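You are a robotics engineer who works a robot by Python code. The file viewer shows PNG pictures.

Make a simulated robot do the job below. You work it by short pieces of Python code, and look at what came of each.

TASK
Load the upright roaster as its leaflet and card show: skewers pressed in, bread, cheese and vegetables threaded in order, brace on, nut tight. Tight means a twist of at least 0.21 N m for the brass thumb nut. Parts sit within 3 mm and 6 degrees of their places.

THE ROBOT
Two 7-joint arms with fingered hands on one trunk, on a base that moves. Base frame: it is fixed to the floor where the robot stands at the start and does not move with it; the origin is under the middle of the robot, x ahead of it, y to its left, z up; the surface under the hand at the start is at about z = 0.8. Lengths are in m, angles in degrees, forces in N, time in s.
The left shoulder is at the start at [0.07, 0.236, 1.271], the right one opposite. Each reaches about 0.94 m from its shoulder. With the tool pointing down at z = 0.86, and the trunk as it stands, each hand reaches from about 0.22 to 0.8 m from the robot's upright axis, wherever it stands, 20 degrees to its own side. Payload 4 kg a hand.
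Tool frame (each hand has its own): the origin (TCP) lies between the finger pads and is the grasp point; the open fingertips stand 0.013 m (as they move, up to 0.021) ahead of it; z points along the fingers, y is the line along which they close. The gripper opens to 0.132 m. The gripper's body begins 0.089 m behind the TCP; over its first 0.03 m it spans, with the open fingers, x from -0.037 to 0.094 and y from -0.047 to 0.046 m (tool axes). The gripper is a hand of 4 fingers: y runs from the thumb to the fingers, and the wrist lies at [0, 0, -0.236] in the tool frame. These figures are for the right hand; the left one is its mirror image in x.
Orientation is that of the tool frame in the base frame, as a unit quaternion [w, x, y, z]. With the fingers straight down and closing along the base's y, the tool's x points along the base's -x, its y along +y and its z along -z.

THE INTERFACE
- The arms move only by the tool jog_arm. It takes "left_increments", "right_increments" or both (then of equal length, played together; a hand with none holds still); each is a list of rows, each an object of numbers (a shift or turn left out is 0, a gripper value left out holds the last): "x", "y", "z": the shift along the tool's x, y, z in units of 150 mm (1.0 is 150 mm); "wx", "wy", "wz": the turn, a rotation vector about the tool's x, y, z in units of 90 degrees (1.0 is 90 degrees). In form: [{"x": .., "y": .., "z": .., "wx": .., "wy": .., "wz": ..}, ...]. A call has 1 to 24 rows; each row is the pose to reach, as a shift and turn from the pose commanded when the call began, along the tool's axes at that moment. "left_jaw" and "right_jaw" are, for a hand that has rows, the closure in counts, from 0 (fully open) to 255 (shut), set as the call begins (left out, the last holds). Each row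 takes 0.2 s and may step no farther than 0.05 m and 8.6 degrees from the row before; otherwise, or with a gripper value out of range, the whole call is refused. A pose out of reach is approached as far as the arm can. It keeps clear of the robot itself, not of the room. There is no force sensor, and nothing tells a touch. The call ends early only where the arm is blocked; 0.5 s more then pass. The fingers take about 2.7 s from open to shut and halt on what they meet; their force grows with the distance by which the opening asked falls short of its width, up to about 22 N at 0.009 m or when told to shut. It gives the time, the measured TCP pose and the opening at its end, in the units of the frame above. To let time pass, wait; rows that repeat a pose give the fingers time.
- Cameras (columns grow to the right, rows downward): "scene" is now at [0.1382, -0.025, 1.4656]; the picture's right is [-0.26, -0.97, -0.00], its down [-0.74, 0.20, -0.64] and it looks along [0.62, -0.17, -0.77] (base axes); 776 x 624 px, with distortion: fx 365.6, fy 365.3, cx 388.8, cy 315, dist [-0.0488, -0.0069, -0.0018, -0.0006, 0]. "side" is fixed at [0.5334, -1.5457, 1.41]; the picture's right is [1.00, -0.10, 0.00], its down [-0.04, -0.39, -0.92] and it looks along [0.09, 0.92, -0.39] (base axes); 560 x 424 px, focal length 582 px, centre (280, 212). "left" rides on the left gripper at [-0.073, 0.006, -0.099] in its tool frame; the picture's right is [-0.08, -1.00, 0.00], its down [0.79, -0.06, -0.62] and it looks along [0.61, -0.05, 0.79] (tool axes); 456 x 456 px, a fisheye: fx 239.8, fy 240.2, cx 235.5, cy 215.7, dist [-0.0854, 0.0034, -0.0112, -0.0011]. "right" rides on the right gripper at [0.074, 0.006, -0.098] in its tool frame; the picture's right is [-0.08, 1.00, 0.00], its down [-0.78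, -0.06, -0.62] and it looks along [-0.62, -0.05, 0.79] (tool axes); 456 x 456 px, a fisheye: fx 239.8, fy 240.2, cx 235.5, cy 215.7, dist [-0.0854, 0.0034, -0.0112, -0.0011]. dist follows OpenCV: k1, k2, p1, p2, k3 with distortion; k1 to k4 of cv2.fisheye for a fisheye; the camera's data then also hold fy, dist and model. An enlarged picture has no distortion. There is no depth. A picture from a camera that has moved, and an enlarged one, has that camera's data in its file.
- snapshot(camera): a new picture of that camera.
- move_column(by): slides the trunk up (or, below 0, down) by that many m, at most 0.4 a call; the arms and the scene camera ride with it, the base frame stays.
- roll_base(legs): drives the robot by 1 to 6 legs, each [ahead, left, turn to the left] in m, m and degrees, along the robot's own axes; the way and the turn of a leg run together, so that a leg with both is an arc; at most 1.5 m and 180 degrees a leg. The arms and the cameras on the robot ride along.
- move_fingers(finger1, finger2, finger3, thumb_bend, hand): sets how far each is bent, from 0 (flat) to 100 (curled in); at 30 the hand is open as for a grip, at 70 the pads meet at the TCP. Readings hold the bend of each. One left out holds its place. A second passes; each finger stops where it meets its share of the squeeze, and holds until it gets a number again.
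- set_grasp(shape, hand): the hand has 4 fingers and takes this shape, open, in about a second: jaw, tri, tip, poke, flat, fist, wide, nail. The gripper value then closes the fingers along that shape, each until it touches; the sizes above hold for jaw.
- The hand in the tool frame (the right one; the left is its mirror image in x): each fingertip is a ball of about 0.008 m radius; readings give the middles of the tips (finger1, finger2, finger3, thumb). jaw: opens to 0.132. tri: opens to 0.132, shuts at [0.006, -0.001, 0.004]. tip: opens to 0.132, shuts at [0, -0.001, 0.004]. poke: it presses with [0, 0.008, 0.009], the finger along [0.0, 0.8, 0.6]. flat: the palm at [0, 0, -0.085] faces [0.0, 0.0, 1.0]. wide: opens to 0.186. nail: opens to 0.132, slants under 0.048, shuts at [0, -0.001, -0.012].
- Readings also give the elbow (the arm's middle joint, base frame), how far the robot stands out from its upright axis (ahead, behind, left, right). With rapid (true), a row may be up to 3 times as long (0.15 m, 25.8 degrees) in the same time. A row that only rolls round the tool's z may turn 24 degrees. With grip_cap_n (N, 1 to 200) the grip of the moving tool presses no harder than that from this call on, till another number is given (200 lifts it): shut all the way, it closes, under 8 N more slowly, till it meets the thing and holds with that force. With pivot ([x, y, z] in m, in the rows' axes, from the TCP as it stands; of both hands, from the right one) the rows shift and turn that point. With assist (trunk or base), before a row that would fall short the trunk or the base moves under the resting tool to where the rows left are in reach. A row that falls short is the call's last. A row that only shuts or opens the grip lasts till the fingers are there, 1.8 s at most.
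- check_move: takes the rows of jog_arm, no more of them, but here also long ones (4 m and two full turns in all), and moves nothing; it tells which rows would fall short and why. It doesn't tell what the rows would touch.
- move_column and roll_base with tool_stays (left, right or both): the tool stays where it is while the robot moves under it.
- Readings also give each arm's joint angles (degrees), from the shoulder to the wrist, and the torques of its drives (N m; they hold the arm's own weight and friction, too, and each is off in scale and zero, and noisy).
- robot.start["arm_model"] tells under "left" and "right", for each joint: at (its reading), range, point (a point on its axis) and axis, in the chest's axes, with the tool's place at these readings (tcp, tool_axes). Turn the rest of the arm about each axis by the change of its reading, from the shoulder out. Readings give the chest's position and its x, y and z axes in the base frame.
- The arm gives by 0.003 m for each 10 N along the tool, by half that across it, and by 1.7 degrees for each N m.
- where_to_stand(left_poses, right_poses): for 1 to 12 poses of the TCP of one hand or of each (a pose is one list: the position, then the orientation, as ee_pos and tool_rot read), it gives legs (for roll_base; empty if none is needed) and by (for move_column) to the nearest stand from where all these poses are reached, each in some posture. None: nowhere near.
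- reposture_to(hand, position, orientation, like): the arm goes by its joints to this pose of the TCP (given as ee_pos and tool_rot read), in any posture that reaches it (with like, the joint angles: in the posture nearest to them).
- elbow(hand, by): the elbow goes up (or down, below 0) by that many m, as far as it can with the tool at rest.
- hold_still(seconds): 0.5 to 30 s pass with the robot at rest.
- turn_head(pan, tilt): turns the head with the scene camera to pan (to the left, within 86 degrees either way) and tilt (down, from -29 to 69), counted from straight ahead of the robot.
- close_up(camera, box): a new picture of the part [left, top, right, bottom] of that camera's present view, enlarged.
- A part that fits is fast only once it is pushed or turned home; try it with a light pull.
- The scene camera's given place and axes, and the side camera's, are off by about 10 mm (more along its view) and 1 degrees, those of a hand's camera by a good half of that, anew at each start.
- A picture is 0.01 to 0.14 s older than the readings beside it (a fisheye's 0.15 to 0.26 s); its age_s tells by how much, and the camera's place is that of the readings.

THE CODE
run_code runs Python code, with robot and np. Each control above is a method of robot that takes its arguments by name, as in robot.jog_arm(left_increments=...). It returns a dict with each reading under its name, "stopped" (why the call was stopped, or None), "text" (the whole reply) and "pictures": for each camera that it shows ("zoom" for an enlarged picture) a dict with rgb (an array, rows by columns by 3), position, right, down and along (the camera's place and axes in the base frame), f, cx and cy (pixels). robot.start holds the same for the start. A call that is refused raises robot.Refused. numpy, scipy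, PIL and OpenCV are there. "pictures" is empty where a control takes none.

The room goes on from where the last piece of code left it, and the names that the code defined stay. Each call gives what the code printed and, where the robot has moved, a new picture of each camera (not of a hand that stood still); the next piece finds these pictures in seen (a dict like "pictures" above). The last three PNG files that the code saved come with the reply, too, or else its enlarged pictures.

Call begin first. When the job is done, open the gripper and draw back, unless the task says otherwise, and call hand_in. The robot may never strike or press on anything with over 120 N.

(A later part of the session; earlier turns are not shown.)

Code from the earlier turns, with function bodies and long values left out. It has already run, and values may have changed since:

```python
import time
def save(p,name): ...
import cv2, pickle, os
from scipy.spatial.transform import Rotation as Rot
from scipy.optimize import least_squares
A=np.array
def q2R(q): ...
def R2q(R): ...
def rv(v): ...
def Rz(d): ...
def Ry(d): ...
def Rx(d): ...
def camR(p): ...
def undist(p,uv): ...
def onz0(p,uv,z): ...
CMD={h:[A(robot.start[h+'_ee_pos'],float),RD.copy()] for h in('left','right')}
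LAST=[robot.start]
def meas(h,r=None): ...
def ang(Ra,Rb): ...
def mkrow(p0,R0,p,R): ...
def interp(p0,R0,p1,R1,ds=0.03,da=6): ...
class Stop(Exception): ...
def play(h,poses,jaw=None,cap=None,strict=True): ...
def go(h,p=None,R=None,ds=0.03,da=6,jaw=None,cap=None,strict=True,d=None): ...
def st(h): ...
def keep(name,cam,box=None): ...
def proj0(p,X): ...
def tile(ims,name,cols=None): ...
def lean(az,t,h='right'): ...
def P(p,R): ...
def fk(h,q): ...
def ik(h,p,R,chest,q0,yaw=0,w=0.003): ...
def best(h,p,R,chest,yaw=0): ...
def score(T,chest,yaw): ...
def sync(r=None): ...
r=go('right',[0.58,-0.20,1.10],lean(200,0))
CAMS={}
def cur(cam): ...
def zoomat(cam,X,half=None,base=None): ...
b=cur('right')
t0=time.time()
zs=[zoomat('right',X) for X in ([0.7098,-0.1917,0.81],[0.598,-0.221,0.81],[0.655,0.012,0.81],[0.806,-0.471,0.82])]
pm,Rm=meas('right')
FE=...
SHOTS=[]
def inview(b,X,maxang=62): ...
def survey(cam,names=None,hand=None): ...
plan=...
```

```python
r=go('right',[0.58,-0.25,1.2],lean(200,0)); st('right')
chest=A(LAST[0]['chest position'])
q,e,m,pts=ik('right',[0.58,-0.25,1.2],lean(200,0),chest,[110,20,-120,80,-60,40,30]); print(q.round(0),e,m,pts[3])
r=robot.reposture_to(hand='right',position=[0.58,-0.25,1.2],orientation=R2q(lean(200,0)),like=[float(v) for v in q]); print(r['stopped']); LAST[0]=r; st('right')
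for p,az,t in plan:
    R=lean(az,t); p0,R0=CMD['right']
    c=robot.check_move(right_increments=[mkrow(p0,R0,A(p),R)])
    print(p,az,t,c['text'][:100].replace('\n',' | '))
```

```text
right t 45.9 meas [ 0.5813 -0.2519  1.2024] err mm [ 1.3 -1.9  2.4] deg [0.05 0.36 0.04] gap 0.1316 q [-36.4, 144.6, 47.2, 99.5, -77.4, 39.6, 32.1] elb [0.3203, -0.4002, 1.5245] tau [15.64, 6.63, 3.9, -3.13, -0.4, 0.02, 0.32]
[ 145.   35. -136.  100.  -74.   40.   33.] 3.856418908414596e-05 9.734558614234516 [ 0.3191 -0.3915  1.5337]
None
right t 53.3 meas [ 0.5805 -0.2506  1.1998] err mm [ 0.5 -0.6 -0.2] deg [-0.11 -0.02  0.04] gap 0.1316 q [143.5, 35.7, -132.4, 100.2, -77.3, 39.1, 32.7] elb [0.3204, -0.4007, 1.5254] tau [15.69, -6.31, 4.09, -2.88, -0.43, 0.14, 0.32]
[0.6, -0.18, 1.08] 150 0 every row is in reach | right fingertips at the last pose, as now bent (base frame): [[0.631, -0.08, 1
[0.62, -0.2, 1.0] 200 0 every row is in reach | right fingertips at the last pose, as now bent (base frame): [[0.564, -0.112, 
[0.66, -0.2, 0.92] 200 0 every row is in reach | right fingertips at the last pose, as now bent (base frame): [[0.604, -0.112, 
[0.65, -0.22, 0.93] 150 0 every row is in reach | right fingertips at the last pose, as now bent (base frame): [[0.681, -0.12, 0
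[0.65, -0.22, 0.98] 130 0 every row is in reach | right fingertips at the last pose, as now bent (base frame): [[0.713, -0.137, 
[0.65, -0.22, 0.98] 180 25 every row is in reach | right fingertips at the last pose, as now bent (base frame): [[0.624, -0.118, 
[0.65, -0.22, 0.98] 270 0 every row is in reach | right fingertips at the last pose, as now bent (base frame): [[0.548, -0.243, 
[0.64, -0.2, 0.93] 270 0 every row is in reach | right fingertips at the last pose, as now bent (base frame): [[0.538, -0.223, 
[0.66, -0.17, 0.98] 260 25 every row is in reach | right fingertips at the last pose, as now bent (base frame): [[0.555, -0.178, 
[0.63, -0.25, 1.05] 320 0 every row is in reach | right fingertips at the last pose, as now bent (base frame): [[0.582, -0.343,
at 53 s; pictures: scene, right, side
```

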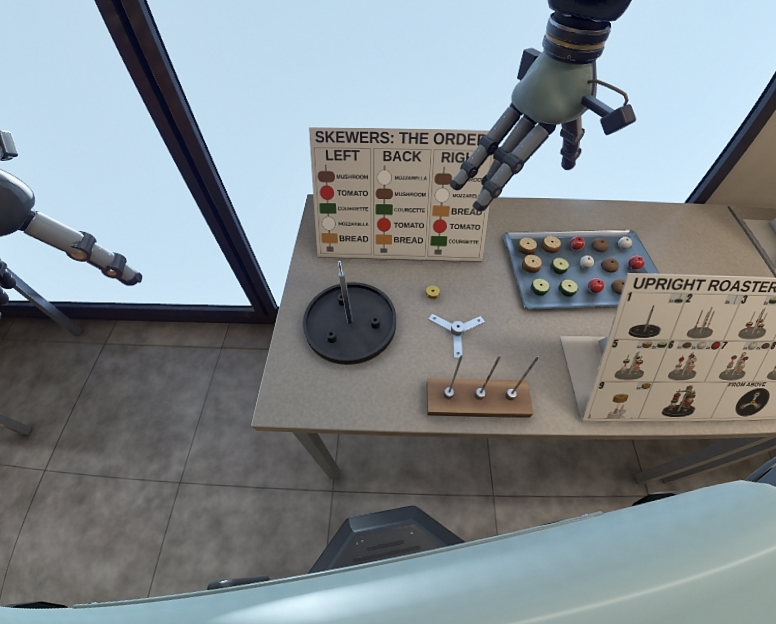

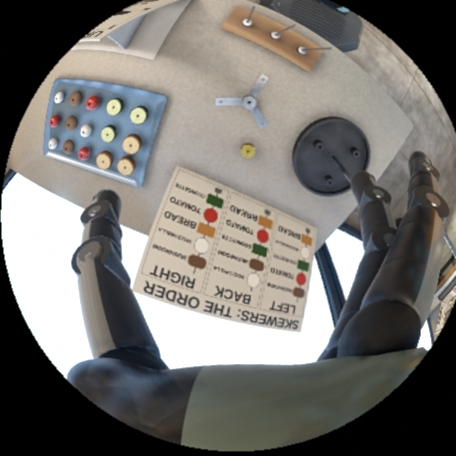

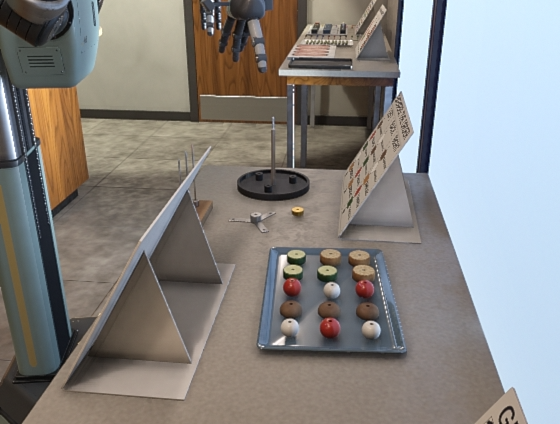

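```python
survey('right')
for p,az,t in plan:
    go('right',p,lean(az,t)); st('right'); zs=survey('right'); print([z['feat'] for z in zs])
pickle.dump(SHOTS,open('shots.pkl','wb'))
for s in SHOTS:
    if s['cam']=='right':
        pm,Rm=meas('right',s['read']); b=s['base']
        print((Rm.T@(b['position']-pm)*1000).round(1), np.degrees(Rot.from_matrix(Rm.T@camR(b)).as_rotvec()).round(2))
tile([s['base'] for s in SHOTS if s['cam']=='right'],'a.png',4)
```

```text
right t 55.6 meas [ 0.5994 -0.1786  1.0793] err mm [-0.6  1.4 -0.7] deg [-0.19  0.17 -0.02] gap 0.1316 q [124.4, 31.4, -124.2, 101.4, -70.0, 25.4, 95.5] elb [0.393, -0.3751, 1.4642] tau [19.13, -1.89, 4.53, -1.66, -0.27, 0.02, 0.27]
['nut', 'hub', 'roast', 'tray', 'rack']
right t 57.9 meas [ 0.6219 -0.2001  1.0002] err mm [ 1.9 -0.1  0.2] deg [-0.11 -0.02 -0.08] gap 0.1316 q [114.6, 32.3, -126.0, 96.2, -65.8, 17.9, 41.3] elb [0.4145, -0.3828, 1.4089] tau [20.39, -1.47, 4.62, -0.89, -0.46, -0.03, 0.39]
['nut', 'hub', 'roast', 'tray']
right t 58.9 meas [ 0.6603 -0.1999  0.9193] err mm [ 0.3  0.1 -0.7] deg [-0.25  0.07 -0.19] gap 0.1316 q [102.5, 27.2, -125.7, 81.8, -61.9, 14.9, 34.9] elb [0.4461, -0.3531, 1.3534] tau [21.94, -0.55, 4.57, -0.72, -0.31, -0.01, 0.34]
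['nut', 'hub', 'roast', 'tray']
right t 61.1 meas [ 0.6504 -0.2204  0.9303] err mm [ 0.4 -0.4  0.3] deg [-0.05  0.25 -0.02] gap 0.1316 q [98.8, 33.1, -116.4, 83.4, -69.4, 9.8, 80.3] elb [0.4316, -0.3812, 1.3389] tau [21.54, -0.26, 5.01, -0.1, -0.48, -0.08, 0.31]
['nut', 'hub', 'tray']
right t 62.4 meas [ 0.6502 -0.2191  0.9813] err mm [0.2 0.9 1.3] deg [-0.2  -0.16  0.2 ] gap 0.1316 q [104.5, 34.0, -115.5, 86.0, -73.6, 12.8, 101.1] elb [0.4258, -0.3856, 1.3657] tau [21.43, -1.03, 5.03, -0.37, -0.4, 0.12, 0.24]
['nut', 'hub', 'tray', 'rack']
right t 64.9 meas [ 0.6495 -0.2207  0.9794] err mm [-0.5 -0.7 -0.6] deg [ 0.02  0.04 -0.11] gap 0.1316 q [110.7, 45.1, -124.0, 112.3, -55.9, -16.2, 63.0] elb [0.3806, -0.4443, 1.3749] tau [17.92, -3.49, 5.4, -0.18, 0.13, -0.36, 0.4]
['nut', 'hub', 'roast', 'tray']
right t 68.5 meas [ 0.6483 -0.2193  0.9796] err mm [-1.7  0.7 -0.4] deg [0.08 0.24 0.16] gap 0.1316 q [110.4, 31.4, -125.6, 87.3, -66.3, 18.5, -35.9] elb [0.4258, -0.3728, 1.3915] tau [21.08, -1.66, 4.3, -1.0, -0.54, 0.1, 0.42]
['nut', 'hub', 'roast', 'rack']
right t 69.4 meas [ 0.6411 -0.2     0.9306] err mm [1.1 0.  0.6] deg [-0.08  0.24  0.  ] gap 0.1316 q [104.7, 29.8, -125.1, 87.9, -62.9, 13.7, -32.6] elb [0.4358, -0.3666, 1.3617] tau [20.75, -1.1, 4.69, -0.78, -0.4, -0.06, 0.29]
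['nut', 'hub', 'roast', 'rack']
right t 70.9 meas [ 0.6609 -0.1708  0.9813] err mm [ 0.9 -0.8  1.3] deg [ 0.17 -0.03 -0.06] gap 0.1316 q [102.0, 44.9, -114.9, 90.4, -51.5, 21.8, -29.4] elb [0.3905, -0.44, 1.3425] tau [19.46, -2.56, 5.8, 0.1, 0.51, 0.24, 0.33]
['nut', 'hub', 'roast']
right t 73.6 meas [ 0.6293 -0.2493  1.0497] err mm [-0.7  0.7 -0.3] deg [-0.   -0.    0.12] gap 0.1316 q [122.3, 35.8, -130.0, 94.3, -68.3, 24.0, -86.2] elb [0.3853, -0.3973, 1.442] tau [19.48, -3.91, 4.89, -1.34, -0.33, -0.1, 0.3]
['nut', 'hub', 'roast', 'rack']
[ 75.1   5.4 -97.4] [-28.79 -31.56  90.56]
[ 75.1   5.2 -96.9] [-29.11 -31.37  90.62]
[ 72.8   5.7 -97.8] [-28.92 -31.21  90.54]
[ 76.1   4.9 -97. ] [-28.86 -31.28  90.67]
[ 75.    4.4 -99. ] [-28.94 -31.15  90.6 ]
[ 75.5   4.8 -97.6] [-28.81 -31.1   90.67]
[ 73.2   5.4 -98. ] [-28.9  -31.19  90.66]
[ 75.    5.2 -97.1] [-28.93 -31.1   90.58]
[ 75.3   3.9 -97.9] [-28.87 -31.08  90.67]
[ 74.3   8.2 -97.6] [-28.91 -31.19  90.63]
[ 74.2   6.2 -95.3] [-28.88 -31.21  90.68]
[ 74.1   7.1 -96.8] [-28.88 -31.19  90.6 ]
at 74 s; pictures: scene, right, side, a.png
```

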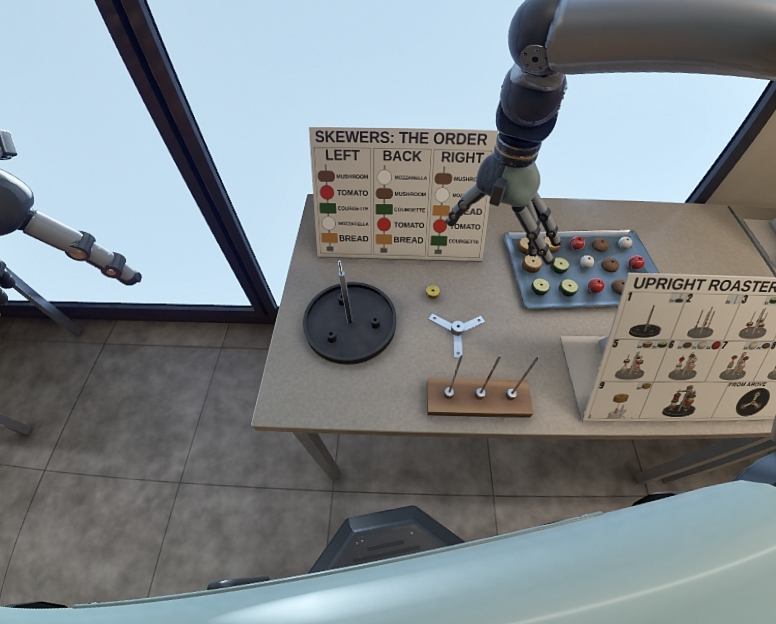

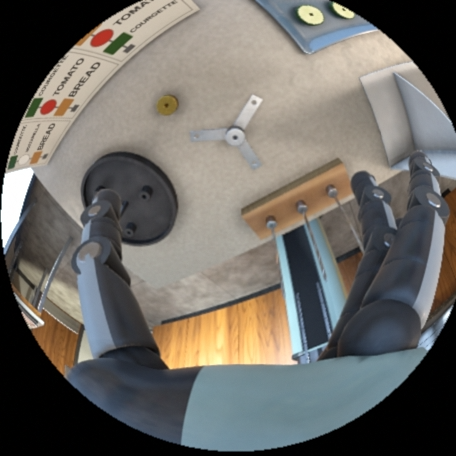

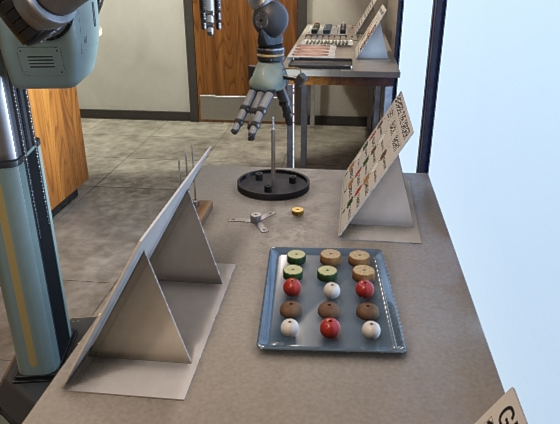

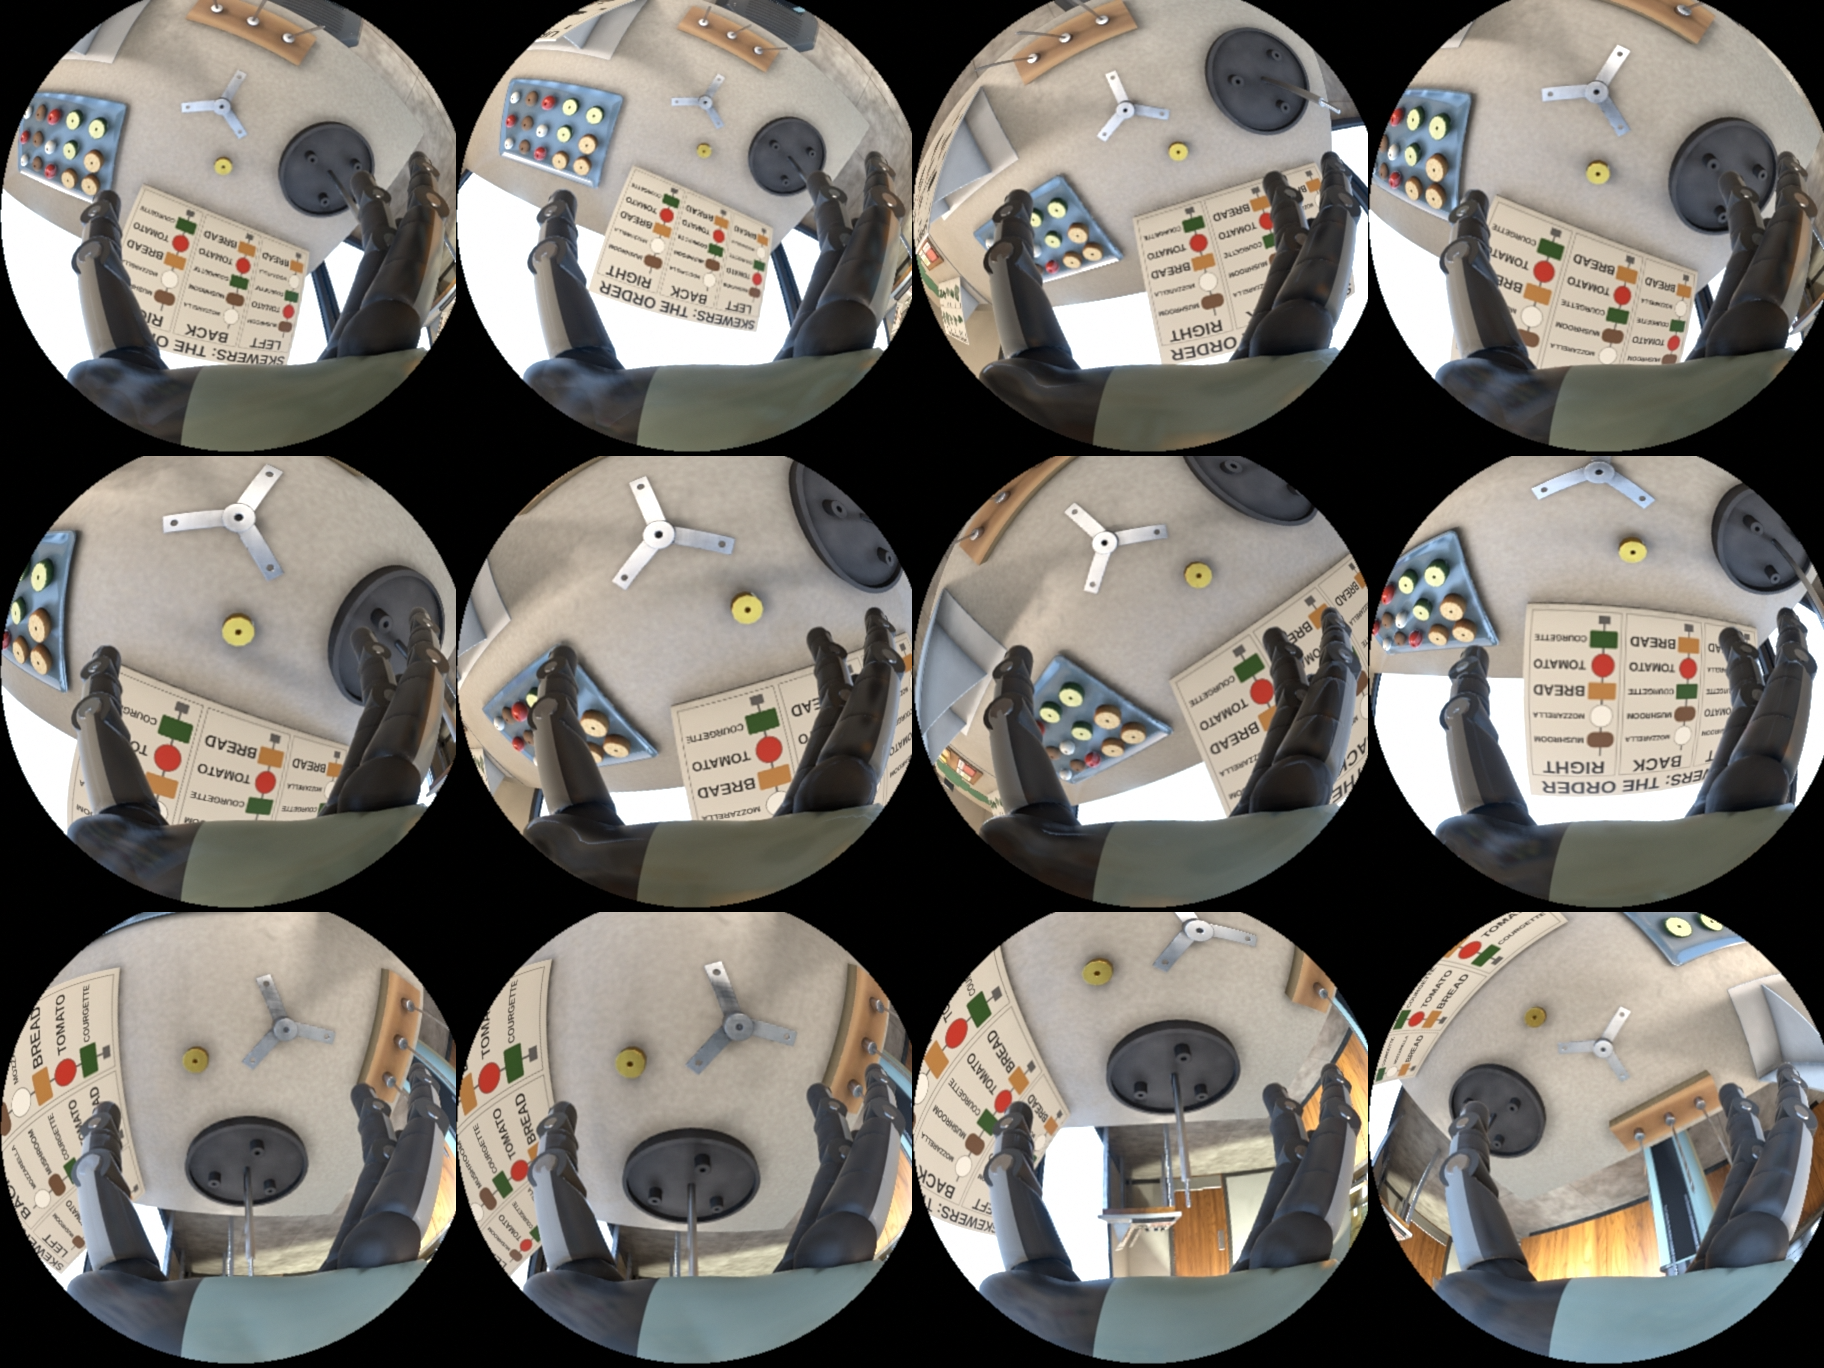

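```python
from scipy import ndimage as ndi
CAL={c:np.zeros(6) for c in('scene','side','left','right')}
def pose(p,cal=None):
    c=(cal or CAL)[p['cam']]; R=camR(p); return A(p['position'])+R@c[:3],R@rv(c[3:])
def proj(p,X):
    o,R=pose(p); c=(np.atleast_2d(X)-o)@R
    if 'dist' not in p: return c[:,:2]/c[:,2:]*p['f']+[p['cx'],p['cy']]
    K=A([[p['f'],0,p['cx']],[0,p.get('fy',p['f']),p['cy']],[0,0,1.]])
    if len(p['dist'])==4: return cv2.fisheye.projectPoints(c.reshape(-1,1,3),np.zeros(3),np.zeros(3),K,A(p['dist'],float))[0][:,0]
    return cv2.projectPoints(c,np.zeros(3),np.zeros(3),K,A(p['dist'],float))[0][:,0]
def ray(p,uv):
    o,R=pose(p); return o,(undist(p,uv)@R.T)[0]
def onz(p,uv,z):
    o,d=ray(p,uv); return o+d*(z-o[2])/d[2]
def tri(obs):
    M=np.zeros((3,3)); b=np.zeros(3); rs=[ray(p,uv) for p,uv in obs]
    for o,d in rs: Q=np.eye(3)-np.outer(d,d); M+=Q; b+=Q@o
    X=np.linalg.solve(M,b); return X,A([np.linalg.norm(np.cross(X-o,d))*1000 for o,d in rs]).round(2)
def rect(p,X,half,res=0.0002,ax=None):
    n=int(half/res); g=np.arange(-n,n+1)*res; a,b=np.meshgrid(g,g)
    ex,ey=ax if ax is not None else (A([0,-1.,0]),A([-1.,0,0]))
    Pw=A(X)+a[...,None]*ex+b[...,None]*ey
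    uv=proj(p,Pw.reshape(-1,3)).reshape(a.shape+(2,)).astype('float32')
    im=cv2.remap(np.asarray(p['rgb']).astype('uint8'),uv[...,0]-PO,uv[...,1]-PO,cv2.INTER_LINEAR)
    return im,(lambda c,r:A(X)+(c-n)*res*ex+(r-n)*res*ey)
PO=0.5
def hole(p,X,r,search=0.008,res=0.0002,ax=None,ring=1.7):
    im,back=rect(p,X,search+2.2*r,res,ax); g=np.log(im.astype('float32').mean(2)+8)
    k=int(ring*r/res)+1; yy,xx=np.mgrid[-k:k+1,-k:k+1]; rr=np.hypot(xx,yy)*res
    ins=(rr<r*0.95).astype('float32'); ins/=ins.sum()
    # smallest contrast over 6 sectors of the ring
    th=np.arctan2(yy,xx); gi=cv2.filter2D(g,-1,ins); S=[]
    for j in range(6):
        m=((rr>r*1.1)&(rr<ring*r)&(np.floor((th+np.pi)/(np.pi/3)).clip(0,5)==j)).astype('float32'); S.append(cv2.filter2D(g,-1,m/m.sum())-gi)
    S=np.min(S,0)+0.3*np.mean(S,0); n=g.shape[0]//2; yy,xx=np.mgrid[:g.shape[0],:g.shape[1]]
    S[np.hypot(xx-n,yy-n)*res>search]=-9; S[cv2.erode((im.sum(2)>0).astype('uint8'),np.ones((2*k+1,2*k+1)))==0]=-9
    r0,c0=np.unravel_index(S.argmax(),S.shape); sc=S.max()
    gs=ndi.gaussian_filter(im.astype('float32').mean(2),1.0); c=A([c0,r0],float); R_=r/res; an=np.linspace(0,2*np.pi,48,endpoint=False); rms=9
    for it in range(3):
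        t=np.linspace(0.55*R_,1.5*R_,40); v=ndi.map_coordinates(gs,[c[1]+np.sin(an)[:,None]*t,c[0]+np.cos(an)[:,None]*t],order=1)
        dv=np.maximum(np.gradient(v,axis=1),0); w=np.maximum(dv-0.5*dv.max(1,keepdims=True),0)+1e-9; e=(w*t).sum(1)/w.sum(1)
        pts=c+np.c_[np.cos(an),np.sin(an)]*e[:,None]
        s=least_squares(lambda x:np.hypot(*(pts-x[:2]).T)-x[2],[c[0],c[1],R_],loss='cauchy',f_scale=0.7); c=s.x[:2]; rms=np.median(np.abs(s.fun))*res*1000
    Xw=back(c[0],c[1]); vis=im.copy(); cv2.circle(vis,(int(c[0]*16),int(c[1]*16)),int(s.x[2]*16),(255,0,255),1,cv2.LINE_AA,4)
    return dict(X=Xw,uv=proj(p,Xw)[0],r=s.x[2]*res,score=sc,rms=rms,vis=vis)
# first guesses from the first hand view
z0={z['feat']:z for z in SHOTS[0]['zs']}
def sz(cam,f): return [z for s in SHOTS if s['cam']==cam for z in s['zs'] if z['feat']==f]
ims=[]
for f,z,h in [('roast',0.825,0.09),('tray',0.82,0.11),('nut',0.812,0.04),('hub',0.818,0.04)]:
    for v in (sz('right',f)[1],sz('scene',f)[0],sz('side',f)[0]):
        X=FE[f].copy(); X[2]=z; ims.append(rect(v,X,h,h/150)[0])
tile(ims,'a.png',6)
```

```text
at 74 s; pictures: a.png
```

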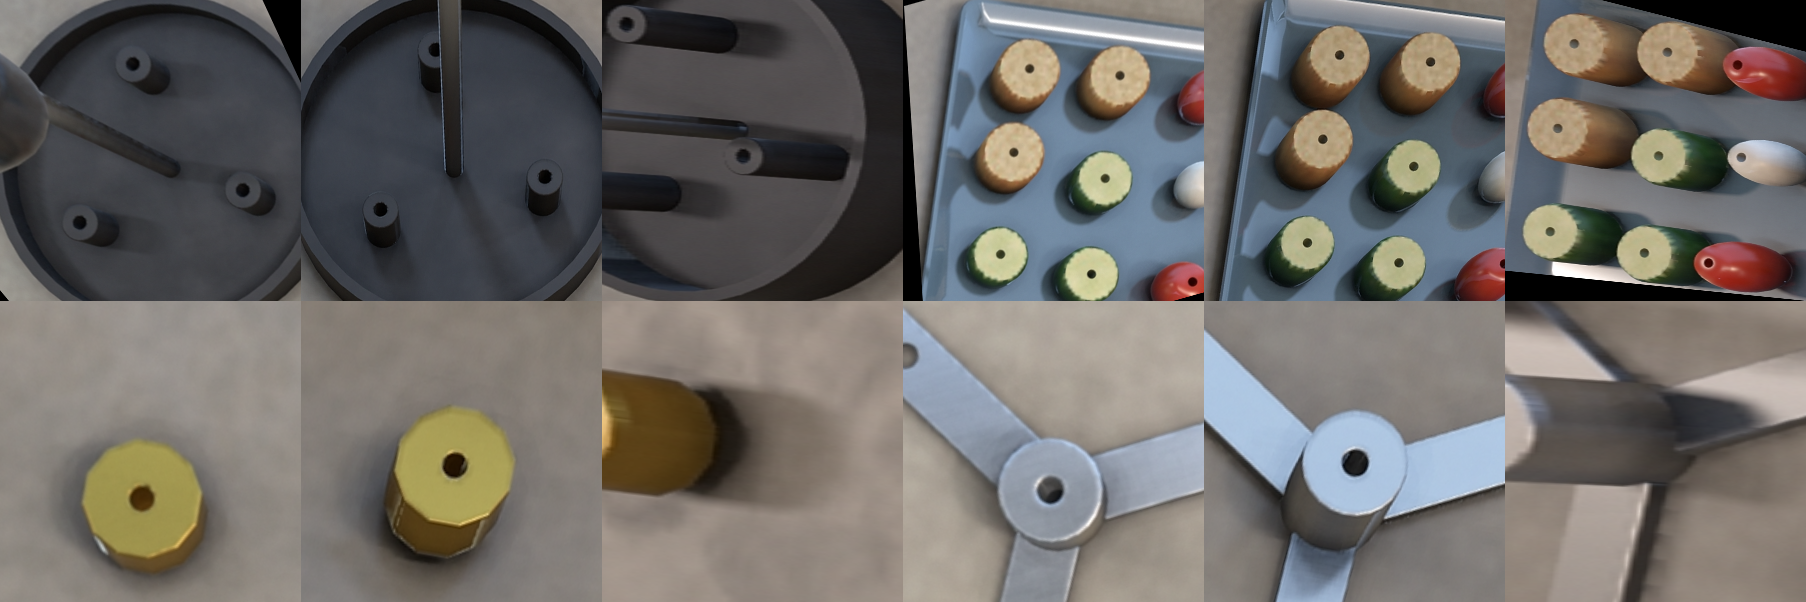

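```python
PT={'sB':A([0.707,0.022,0.825]),'sL':A([0.612,0.054,0.825]),'sR':A([0.631,-0.043,0.825]),'B1':A([0.80,-0.468,0.82]),'B2':A([0.795,-0.534,0.82]),'M1':A([0.7385,-0.456,0.82]),'M2':A([0.7195,-0.523,0.82]),'F1':A([0.664,-0.446,0.82]),'F2':A([0.649,-0.513,0.82]),'nut':A([0.697,-0.189,0.812]),'hub':A([0.588,-0.220,0.818])}
GR={'roast':['sB','sL','sR'],'tray':['B1','B2','M1','M2','F1','F2'],'nut':['nut'],'hub':['hub']}
HR={'sB':.004,'sL':.004,'sR':.004,'nut':.0033,'hub':.0036}
def detect(shots,search,cams=('right','left','scene','side')):
    O=[]
    for i,s in enumerate(shots):
        if s['cam'] not in cams: continue
        for z in s['zs']:
            for n in GR.get(z['feat'],[]):
                u=proj(z,PT[n])[0]; H,W=z['rgb'].shape[:2]
                if not(8<u[0]<W-8 and 8<u[1]<H-8): continue
                try: h=hole(z,PT[n],HR.get(n,.0033),search)
                except Exception as e: continue
                if h['score']>0.3 and h['rms']<0.15 and 0.75<h['r']/HR.get(n,.0033)<1.25: O.append(dict(h,n=n,p=z,i=i))
    return O
def ba(O,cams,fix_pts=False,f_scale=0.3):
    names=sorted({o['n'] for o in O}); 
    pre=[(o['n'],o['p']['cam'],A(o['p']['position']),camR(o['p']),undist(o['p'],o['uv'])[0]) for o in O]
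    def f(x):
        cal=dict(CAL); cal.update({c:x[6*k:6*k+6] for k,c in enumerate(cams)}); Rw={c:rv(v[3:]) for c,v in cal.items()}
        X={n:x[6*len(cams)+3*k:][:3] for k,n in enumerate(names)}; out=[]
        for n,c,o,R,d in pre:
            out.append(np.cross(X[n]-o-R@cal[c][:3],R@Rw[c]@d)*1000)
        pri=np.concatenate([np.r_[cal[c][:3]/0.01,cal[c][3:]/0.02] for c in cams])*0.2
        return np.r_[np.concatenate(out),pri]
    x0=np.concatenate([CAL[c] for c in cams]+[PT[n] for n in names])
    s=least_squares(f,x0,loss='soft_l1',f_scale=f_scale,x_scale=0.01); x=s.x
    for k,c in enumerate(cams): CAL[c]=x[6*k:6*k+6].copy(); print(c,(CAL[c][:3]*1000).round(2),np.degrees(CAL[c][3:]).round(3))
    for k,n in enumerate(names): PT[n]=x[6*len(cams)+3*k:][:3].copy()
    e=np.linalg.norm(s.fun[:3*len(O)].reshape(-1,3),axis=1)
    for o,v in zip(O,e): o['e']=v
    print('n',len(O),'median',np.median(e).round(3),'p90',np.percentile(e,90).round(3)); return e
O=detect(SHOTS,0.016,('right',)); ba(O,['right'])
O=detect(SHOTS,0.005,('right',)); ba(O,['right'])
for n in PT: print(n,PT[n],[(o['i'],round(o['e'],2)) for o in O if o['n']==n], np.median([o['r'] for o in O if o['n']==n]).round(5))
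tile([o['vis'] for o in O],'a.png',14)
```

```text
right [0.04 2.66 2.01] [-0.005  0.715 -0.268]
n 90 median 2.043 p90 4.824
right [-0.42  2.14  2.38] [ 0.002  0.795 -0.222]
n 80 median 1.714 p90 4.062
sB [0.7102 0.0354 0.8169] [(0, np.float64(2.21)), (3, np.float64(0.75)), (4, np.float64(3.15)), (5, np.float64(1.22)), (9, np.float64(1.32)), (11, np.float64(1.67)), (12, np.float64(2.78))] 0.00414
sL [0.6114 0.0642 0.8195] [(0, np.float64(1.55)), (3, np.float64(0.74)), (4, np.float64(5.68)), (5, np.float64(0.92)), (9, np.float64(1.21)), (11, np.float64(1.24)), (12, np.float64(3.86)), (13, np.float64(4.63))] 0.00413
sR [ 0.6323 -0.0346  0.8189] [(0, np.float64(1.91)), (3, np.float64(0.45)), (4, np.float64(4.34)), (5, np.float64(0.59)), (6, np.float64(0.68)), (9, np.float64(0.73)), (11, np.float64(1.8)), (12, np.float64(2.99)), (13, np.float64(4.34))] 0.00413
B1 [ 0.7987 -0.4566  0.8252] [(0, np.float64(2.01)), (3, np.float64(0.55)), (4, np.float64(4.18)), (5, np.float64(2.49)), (8, np.float64(1.32))] 0.00315
B2 [ 0.7944 -0.5212  0.8259] [(0, np.float64(1.76)), (3, np.float64(0.06)), (5, np.float64(2.37)), (8, np.float64(2.65))] 0.00315
M1 [ 0.7394 -0.4467  0.8234] [(0, np.float64(2.26)), (3, np.float64(0.4)), (4, np.float64(4.05)), (5, np.float64(2.35)), (8, np.float64(1.43)), (9, np.float64(1.44))] 0.00316
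M2 [ 0.722  -0.5135  0.8221] [(0, np.float64(2.05)), (3, np.float64(0.1)), (5, np.float64(2.42)), (6, np.float64(0.2)), (8, np.float64(2.64)), (9, np.float64(1.43))] 0.00308
F1 [ 0.6664 -0.4388  0.8211] [(0, np.float64(2.21)), (3, np.float64(0.3)), (4, np.float64(4.52)), (5, np.float64(2.34)), (6, np.float64(0.51)), (8, np.float64(1.58)), (9, np.float64(1.36))] 0.00316
F2 [ 0.6529 -0.5049  0.8214] [(0, np.float64(2.08)), (3, np.float64(0.03)), (5, np.float64(2.44)), (6, np.float64(0.08)), (8, np.float64(2.95)), (9, np.float64(1.16))] 0.00309
nut [ 0.703  -0.1826  0.8015] [(0, np.float64(1.87)), (3, np.float64(1.79)), (4, np.float64(1.55)), (5, np.float64(1.55)), (6, np.float64(0.82)), (7, np.float64(1.19)), (8, np.float64(0.44)), (9, np.float64(1.05)), (10, np.float64(4.91)), (11, np.float64(2.46)), (12, np.float64(1.18)), (13, np.float64(2.51))] 0.00349
hub [ 0.5911 -0.215   0.8048] [(0, np.float64(1.95)), (3, np.float64(1.53)), (4, np.float64(3.1)), (5, np.float64(1.31)), (6, np.float64(2.73)), (8, np.float64(2.24)), (9, np.float64(0.8)), (11, np.float64(2.91)), (12, np.float64(1.15)), (13, np.float64(4.64))] 0.00377
at 74 s; pictures: a.png
```

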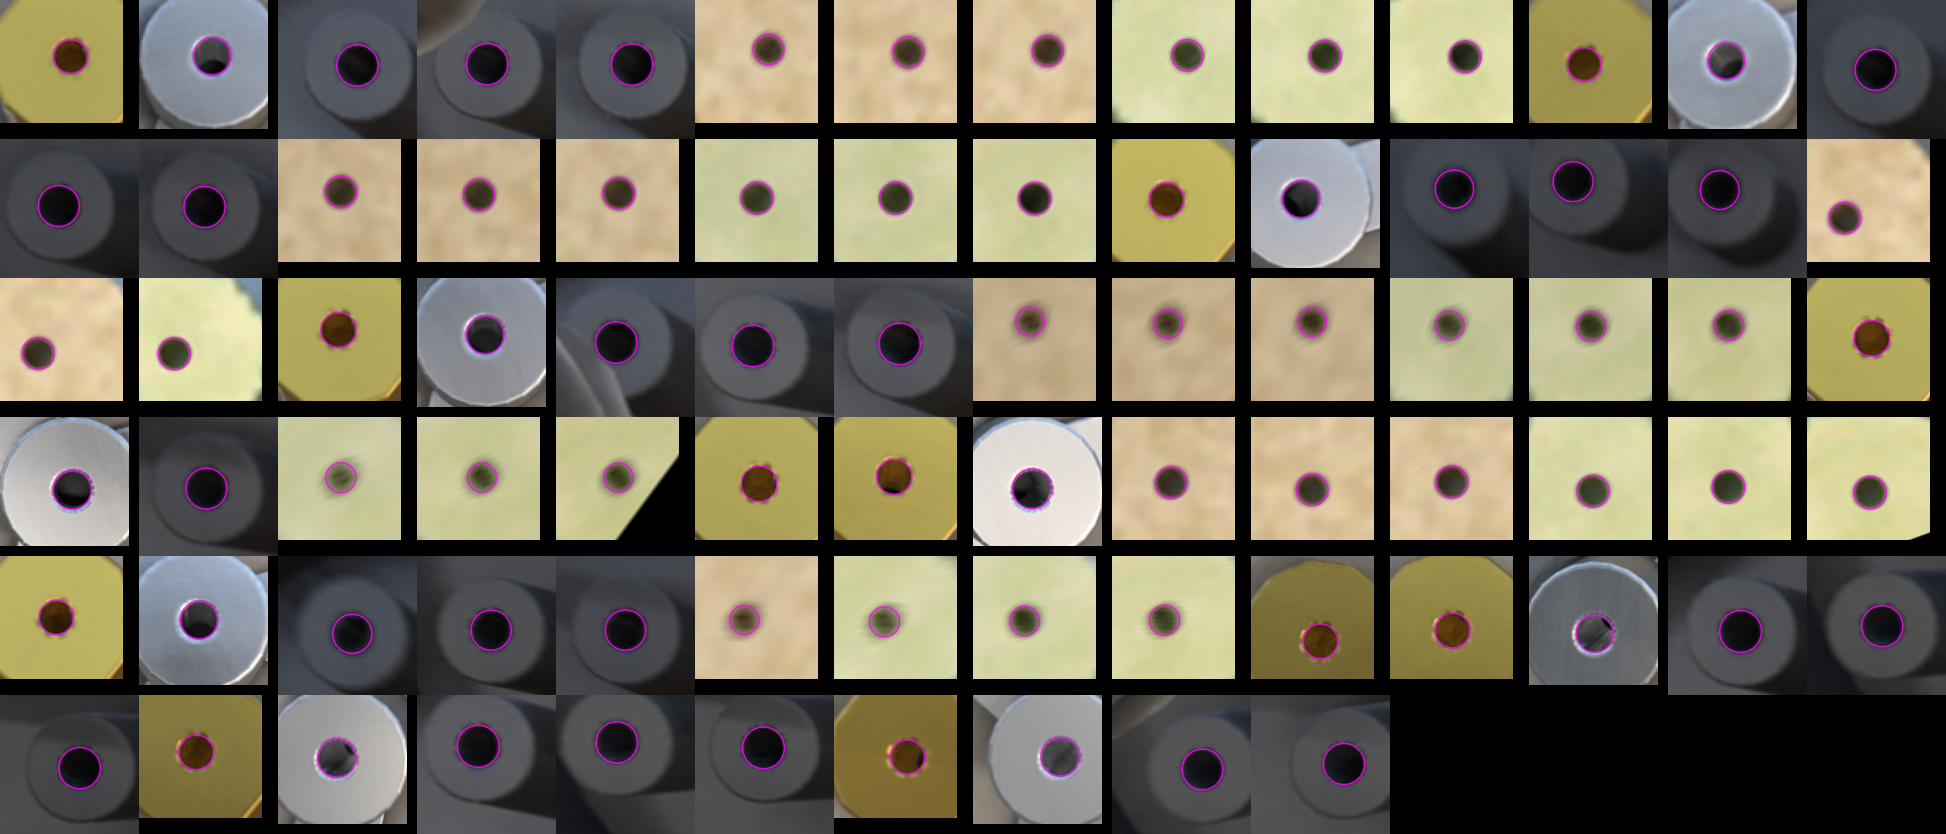

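```python
O=detect(SHOTS,0.009,('right',))
cmds=[([0.58,-0.20,1.10],200,0),None,None,([0.58,-0.25,1.2],200,0)]+plan
for s,c in zip(SHOTS,cmds):
    if c: s['cmd']=(A(c[0]),lean(c[1],c[2]))
def ba2(O,src,sp=0.001,sr=0.2,show=True):
    names=sorted({o['n'] for o in O}); sh=sorted({o['i'] for o in O})
    tc=A([0.0746,0.0055,-0.0974]); Rc=rv(np.radians([-28.9,-31.2,90.62]))
    def tool(s):
        if src=='cmd': return s['cmd']
        if src=='ee': return meas('right',s['read'])
        R=camR(s['base'])@Rc.T; return A(s['base']['position'])-R@tc,R
    T={i:tool(SHOTS[i]) for i in sh}
    I=A([sh.index(o['i']) for o in O]); N=A([names.index(o['n']) for o in O]); D=A([undist(o['p'],o['uv'])[0] for o in O])
    Tp=A([T[i][0] for i in sh]); TR=A([T[i][1] for i in sh])
    def f(x):
        t=tc+Rc@x[:3]; R=Rc@rv(x[3:6]); X=x[6:6+3*len(names)].reshape(-1,3); E=x[6+3*len(names):].reshape(-1,6)
        RR=Rot.from_rotvec(E[:,3:]).as_matrix()@TR; o=Tp+E[:,:3]+RR@t; d=np.einsum('nij,nj->ni',(RR@R)[I],D)
        return np.r_[(np.cross(X[N]-o[I],d)/0.0001).ravel(),(E[:,:3]/sp).ravel(),(E[:,3:]/np.radians(sr)).ravel(),x[:3]/0.006,x[3:6]/0.012]
    x0=np.r_[CAL['right'],np.concatenate([PT[n] for n in names]),np.zeros(6*len(sh))]
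    s=least_squares(f,x0,x_scale=0.001); x=s.x; e=np.linalg.norm(s.fun[:3*len(O)].reshape(-1,3),axis=1)*0.1
    E=x[6+3*len(names):].reshape(-1,6)
    print(src,'cost',round(s.cost,1),'med',np.median(e).round(3),'max',e.max().round(2),'cal',(x[:3]*1000).round(2),np.degrees(x[3:6]).round(2),'rms shift',(E[:,:3].std(0)*1000).round(2),'rot',np.degrees(E[:,3:].std(0)).round(2))
    if show:
        for k,n in enumerate(names): print('  ',n,x[6+3*k:9+3*k])
    return x,names,sh,E
for src in('cam','ee','cmd'): x,names,sh,E=ba2(O,src)
print(np.c_[E[:,:3]*1000,np.degrees(E[:,3:])].round(2))
```

```text
cam cost 160.6 med 0.041 max 0.18 cal [-1.05  7.26  2.06] [0.04 0.36 0.47] rms shift [1.34 1.14 1.17] rot [0.15 0.14 0.85]
   B1 [ 0.7991 -0.461   0.8257]
   B2 [ 0.7934 -0.5261  0.8258]
   F1 [ 0.666  -0.4407  0.823 ]
   F2 [ 0.651  -0.5067  0.8232]
   M1 [ 0.7389 -0.4496  0.8254]
   M2 [ 0.7204 -0.5165  0.8235]
   hub [ 0.592  -0.215   0.8182]
   nut [ 0.7012 -0.1851  0.8147]
   sB [0.7126 0.0279 0.8276]
   sL [0.6174 0.0607 0.8276]
   sR [ 0.6364 -0.0379  0.8273]
ee cost 160.9 med 0.04 max 0.19 cal [-0.47  6.55  3.02] [-0.    0.27  0.54] rms shift [1.39 0.87 1.28] rot [0.15 0.17 0.86]
   B1 [ 0.7993 -0.4609  0.8242]
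   B2 [ 0.7936 -0.5261  0.8243]
   F1 [ 0.6661 -0.4404  0.8214]
   F2 [ 0.651  -0.5065  0.8215]
   M1 [ 0.7391 -0.4494  0.8239]
   M2 [ 0.7204 -0.5164  0.8219]
   hub [ 0.5924 -0.2141  0.8166]
   nut [ 0.7018 -0.1844  0.8132]
   sB [0.7135 0.0288 0.8262]
   sL [0.6182 0.0617 0.8263]
   sR [ 0.6371 -0.0369  0.8259]
cmd cost 152.9 med 0.041 max 0.18 cal [-1.    7.27  1.91] [-0.07  0.37  0.48] rms shift [1.05 0.92 1.16] rot [0.17 0.19 0.84]
   B1 [ 0.8002 -0.4609  0.8252]
   B2 [ 0.7945 -0.5262  0.8252]
   F1 [ 0.6668 -0.4406  0.8221]
   F2 [ 0.6518 -0.5068  0.8221]
   M1 [ 0.7398 -0.4495  0.8248]
   M2 [ 0.7213 -0.5166  0.8227]
   hub [ 0.5926 -0.2143  0.8177]
   nut [ 0.7021 -0.1843  0.8144]
   sB [0.7134 0.029  0.8278]
   sL [0.6181 0.0618 0.8277]
   sR [ 0.6371 -0.0368  0.8272]
[[-1.81  1.23  0.01 -0.01  0.18 -0.11]
 [-0.52 -0.73 -0.5  -0.05 -0.09 -0.11]
 [-0.7  -0.49  0.68 -0.19 -0.06  0.83]
 [-0.68 -0.06 -0.47 -0.24  0.19 -0.55]
 [-0.13  0.57  0.73 -0.22  0.2  -0.33]
 [ 1.83  0.19 -1.21  0.13  0.04  1.89]
 [ 1.35  0.04 -0.43  0.08 -0.42  0.89]
 [-0.   -1.57 -0.59  0.15  0.02 -0.26]
 [ 1.71  1.21 -0.79  0.18 -0.01 -1.5 ]
 [-0.04 -1.46  3.35 -0.13  0.18 -0.02]
 [-0.24 -0.12  0.11 -0.09 -0.13  0.07]
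 [-0.78  1.18 -0.88  0.31  0.28 -0.83]]
at 74 s; pictures: none, as the robot has not moved
```

```python
for k,n in enumerate(names): PT[n]=x[6+3*k:9+3*k].copy()
CAL['right']=x[:6].copy()
FE['nut']=PT['nut'].copy(); FE['hub']=PT['hub'].copy(); FE['roast']=(PT['sB']+PT['sL']+PT['sR'])/3; FE['tray']=A([0.73,-0.485,0.824])
def wait(s=0.6):
    LAST[0]=robot.hold_still(seconds=s); return LAST[0]
def zoomat(cam,X,half=None,base=None):
    b=base or CAMS[cam]; u=proj(b,X)[0]; H,W=b['rgb'].shape[:2]
    hw=half or W/12; hh=hw*H/W
    box=[u[0]-hw,u[1]-hh,u[0]+hw,u[1]+hh]
    sx=max(0,-box[0])-max(0,box[2]-W); sy=max(0,-box[1])-max(0,box[3]-H)
    return keep('t',cam,[box[0]+sx,box[1]+sy,box[2]+sx,box[3]+sy])
OLD=SHOTS; SHOTS=[]
plan2=plan[::-1]+[([0.58,-0.20,1.10],200,0),([0.62,-0.05,1.06],200,0),([0.55,-0.15,1.08],230,15)]
for p,az,t in plan2:
    go('right',p,lean(az,t)); wait(); zs=survey('right',['nut','hub','roast','tray']); SHOTS[-1]['cmd']=(A(p),lean(az,t))
O=detect(SHOTS,0.007,('right',))
for src in('cam','ee','cmd'):
    x,names,sh,E=ba2(O,src,show=src=='cmd'); print(np.c_[E[:,:3]*1000,np.degrees(E[:,3:])].round(2))
```

```text
cam cost 20.3 med 0.034 max 0.1 cal [-0.52  8.58  3.53] [0.17 0.31 0.62] rms shift [0.83 0.67 0.53] rot [0.06 0.05 0.05]
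[[ 0.03  0.17  1.11  0.03  0.01  0.01]
 [-0.24 -0.42  0.55 -0.09  0.   -0.1 ]
 [-1.5   0.36  0.41  0.1   0.09  0.02]
 [ 1.49  0.87  0.1   0.01 -0.09  0.02]
 [ 0.35  0.18  0.2  -0.07 -0.02 -0.01]
 [ 1.24 -0.1   0.3   0.05 -0.04 -0.01]
 [-0.86  0.18 -0.71 -0.07 -0.01  0.02]
 [ 0.9   0.2  -0.38  0.06 -0.06  0.  ]
 [ 0.11 -1.89  0.08  0.03  0.08  0.04]
 [-0.1   0.77 -0.89  0.06  0.01 -0.09]
 [-0.78  0.16  0.1  -0.06  0.04  0.08]
 [ 0.14 -0.65 -0.49  0.02  0.01 -0.01]
 [-0.77  0.15 -0.38  0.01  0.07 -0.03]]
ee cost 17.4 med 0.032 max 0.1 cal [-0.04  9.01  3.27] [0.13 0.35 0.54] rms shift [0.68 0.47 0.38] rot [0.07 0.06 0.08]
[[ 0.51  0.35  0.15 -0.03 -0.06  0.06]
 [-0.45  0.59 -0.31 -0.02 -0.02  0.03]
 [ 1.11 -0.25  0.09  0.01 -0.07 -0.1 ]
 [-0.62  0.33 -0.25  0.06 -0.02 -0.07]
 [-0.39 -0.33 -0.09  0.08  0.04 -0.04]
 [ 0.94  0.37  0.3  -0.   -0.02 -0.09]
 [-0.72 -0.82 -0.23 -0.14 -0.04  0.07]
 [-0.12 -0.59 -0.18 -0.07 -0.09  0.03]
 [-0.46  0.19  0.67  0.1   0.13  0.13]
 [ 0.77 -0.17 -0.88  0.04 -0.01 -0.13]
 [ 0.51  0.56  0.2   0.13  0.08  0.07]
 [ 0.09 -0.61  0.07 -0.03 -0.03  0.03]
 [-1.17  0.39  0.46 -0.02  0.02  0.03]]
cmd cost 19.0 med 0.029 max 0.11 cal [-0.51  9.27  3.8 ] [0.12 0.33 0.54] rms shift [0.53 0.44 0.43] rot [0.07 0.11 0.12]
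   B1 [ 0.7994 -0.4572  0.8286]
   B2 [ 0.7941 -0.5218  0.8284]
   F1 [ 0.6675 -0.4374  0.826 ]
   F2 [ 0.6528 -0.5027  0.826 ]
   M1 [ 0.7398 -0.446   0.8284]
   M2 [ 0.7216 -0.5125  0.8262]
   hub [ 0.5937 -0.214   0.8226]
   nut [ 0.7016 -0.1843  0.8189]
   sB [0.7128 0.0267 0.8314]
   sL [0.6186 0.0592 0.8314]
   sR [ 0.6374 -0.0386  0.8313]
[[-0.07  0.45  0.08 -0.    0.01  0.18]
 [-0.1  -0.02  0.29  0.09 -0.06  0.1 ]
 [ 0.52  0.22  0.2   0.04  0.   -0.15]
 [-0.53  0.24 -0.69  0.05  0.03 -0.14]
 [ 0.39  0.02 -0.27 -0.01 -0.14  0.15]
 [-0.01  0.64 -0.11  0.05 -0.13 -0.15]
 [ 0.24 -0.26 -0.75 -0.04 -0.01  0.07]
 [ 0.51 -0.09 -0.04 -0.13 -0.19 -0.06]
 [-0.66  0.38  0.47  0.03  0.02 -0.08]
 [ 0.41  0.06  0.21  0.01  0.01  0.17]
 [-0.43 -0.12 -0.32 -0.09  0.18 -0.02]
 [ 0.79 -1.21  0.86 -0.15  0.17 -0.06]
 [-1.08 -0.3   0.08 -0.03  0.18  0.02]]
at 105 s; pictures: scene, right, side, 253_zoom.png, 254_zoom.png, 255_zoom.png
```

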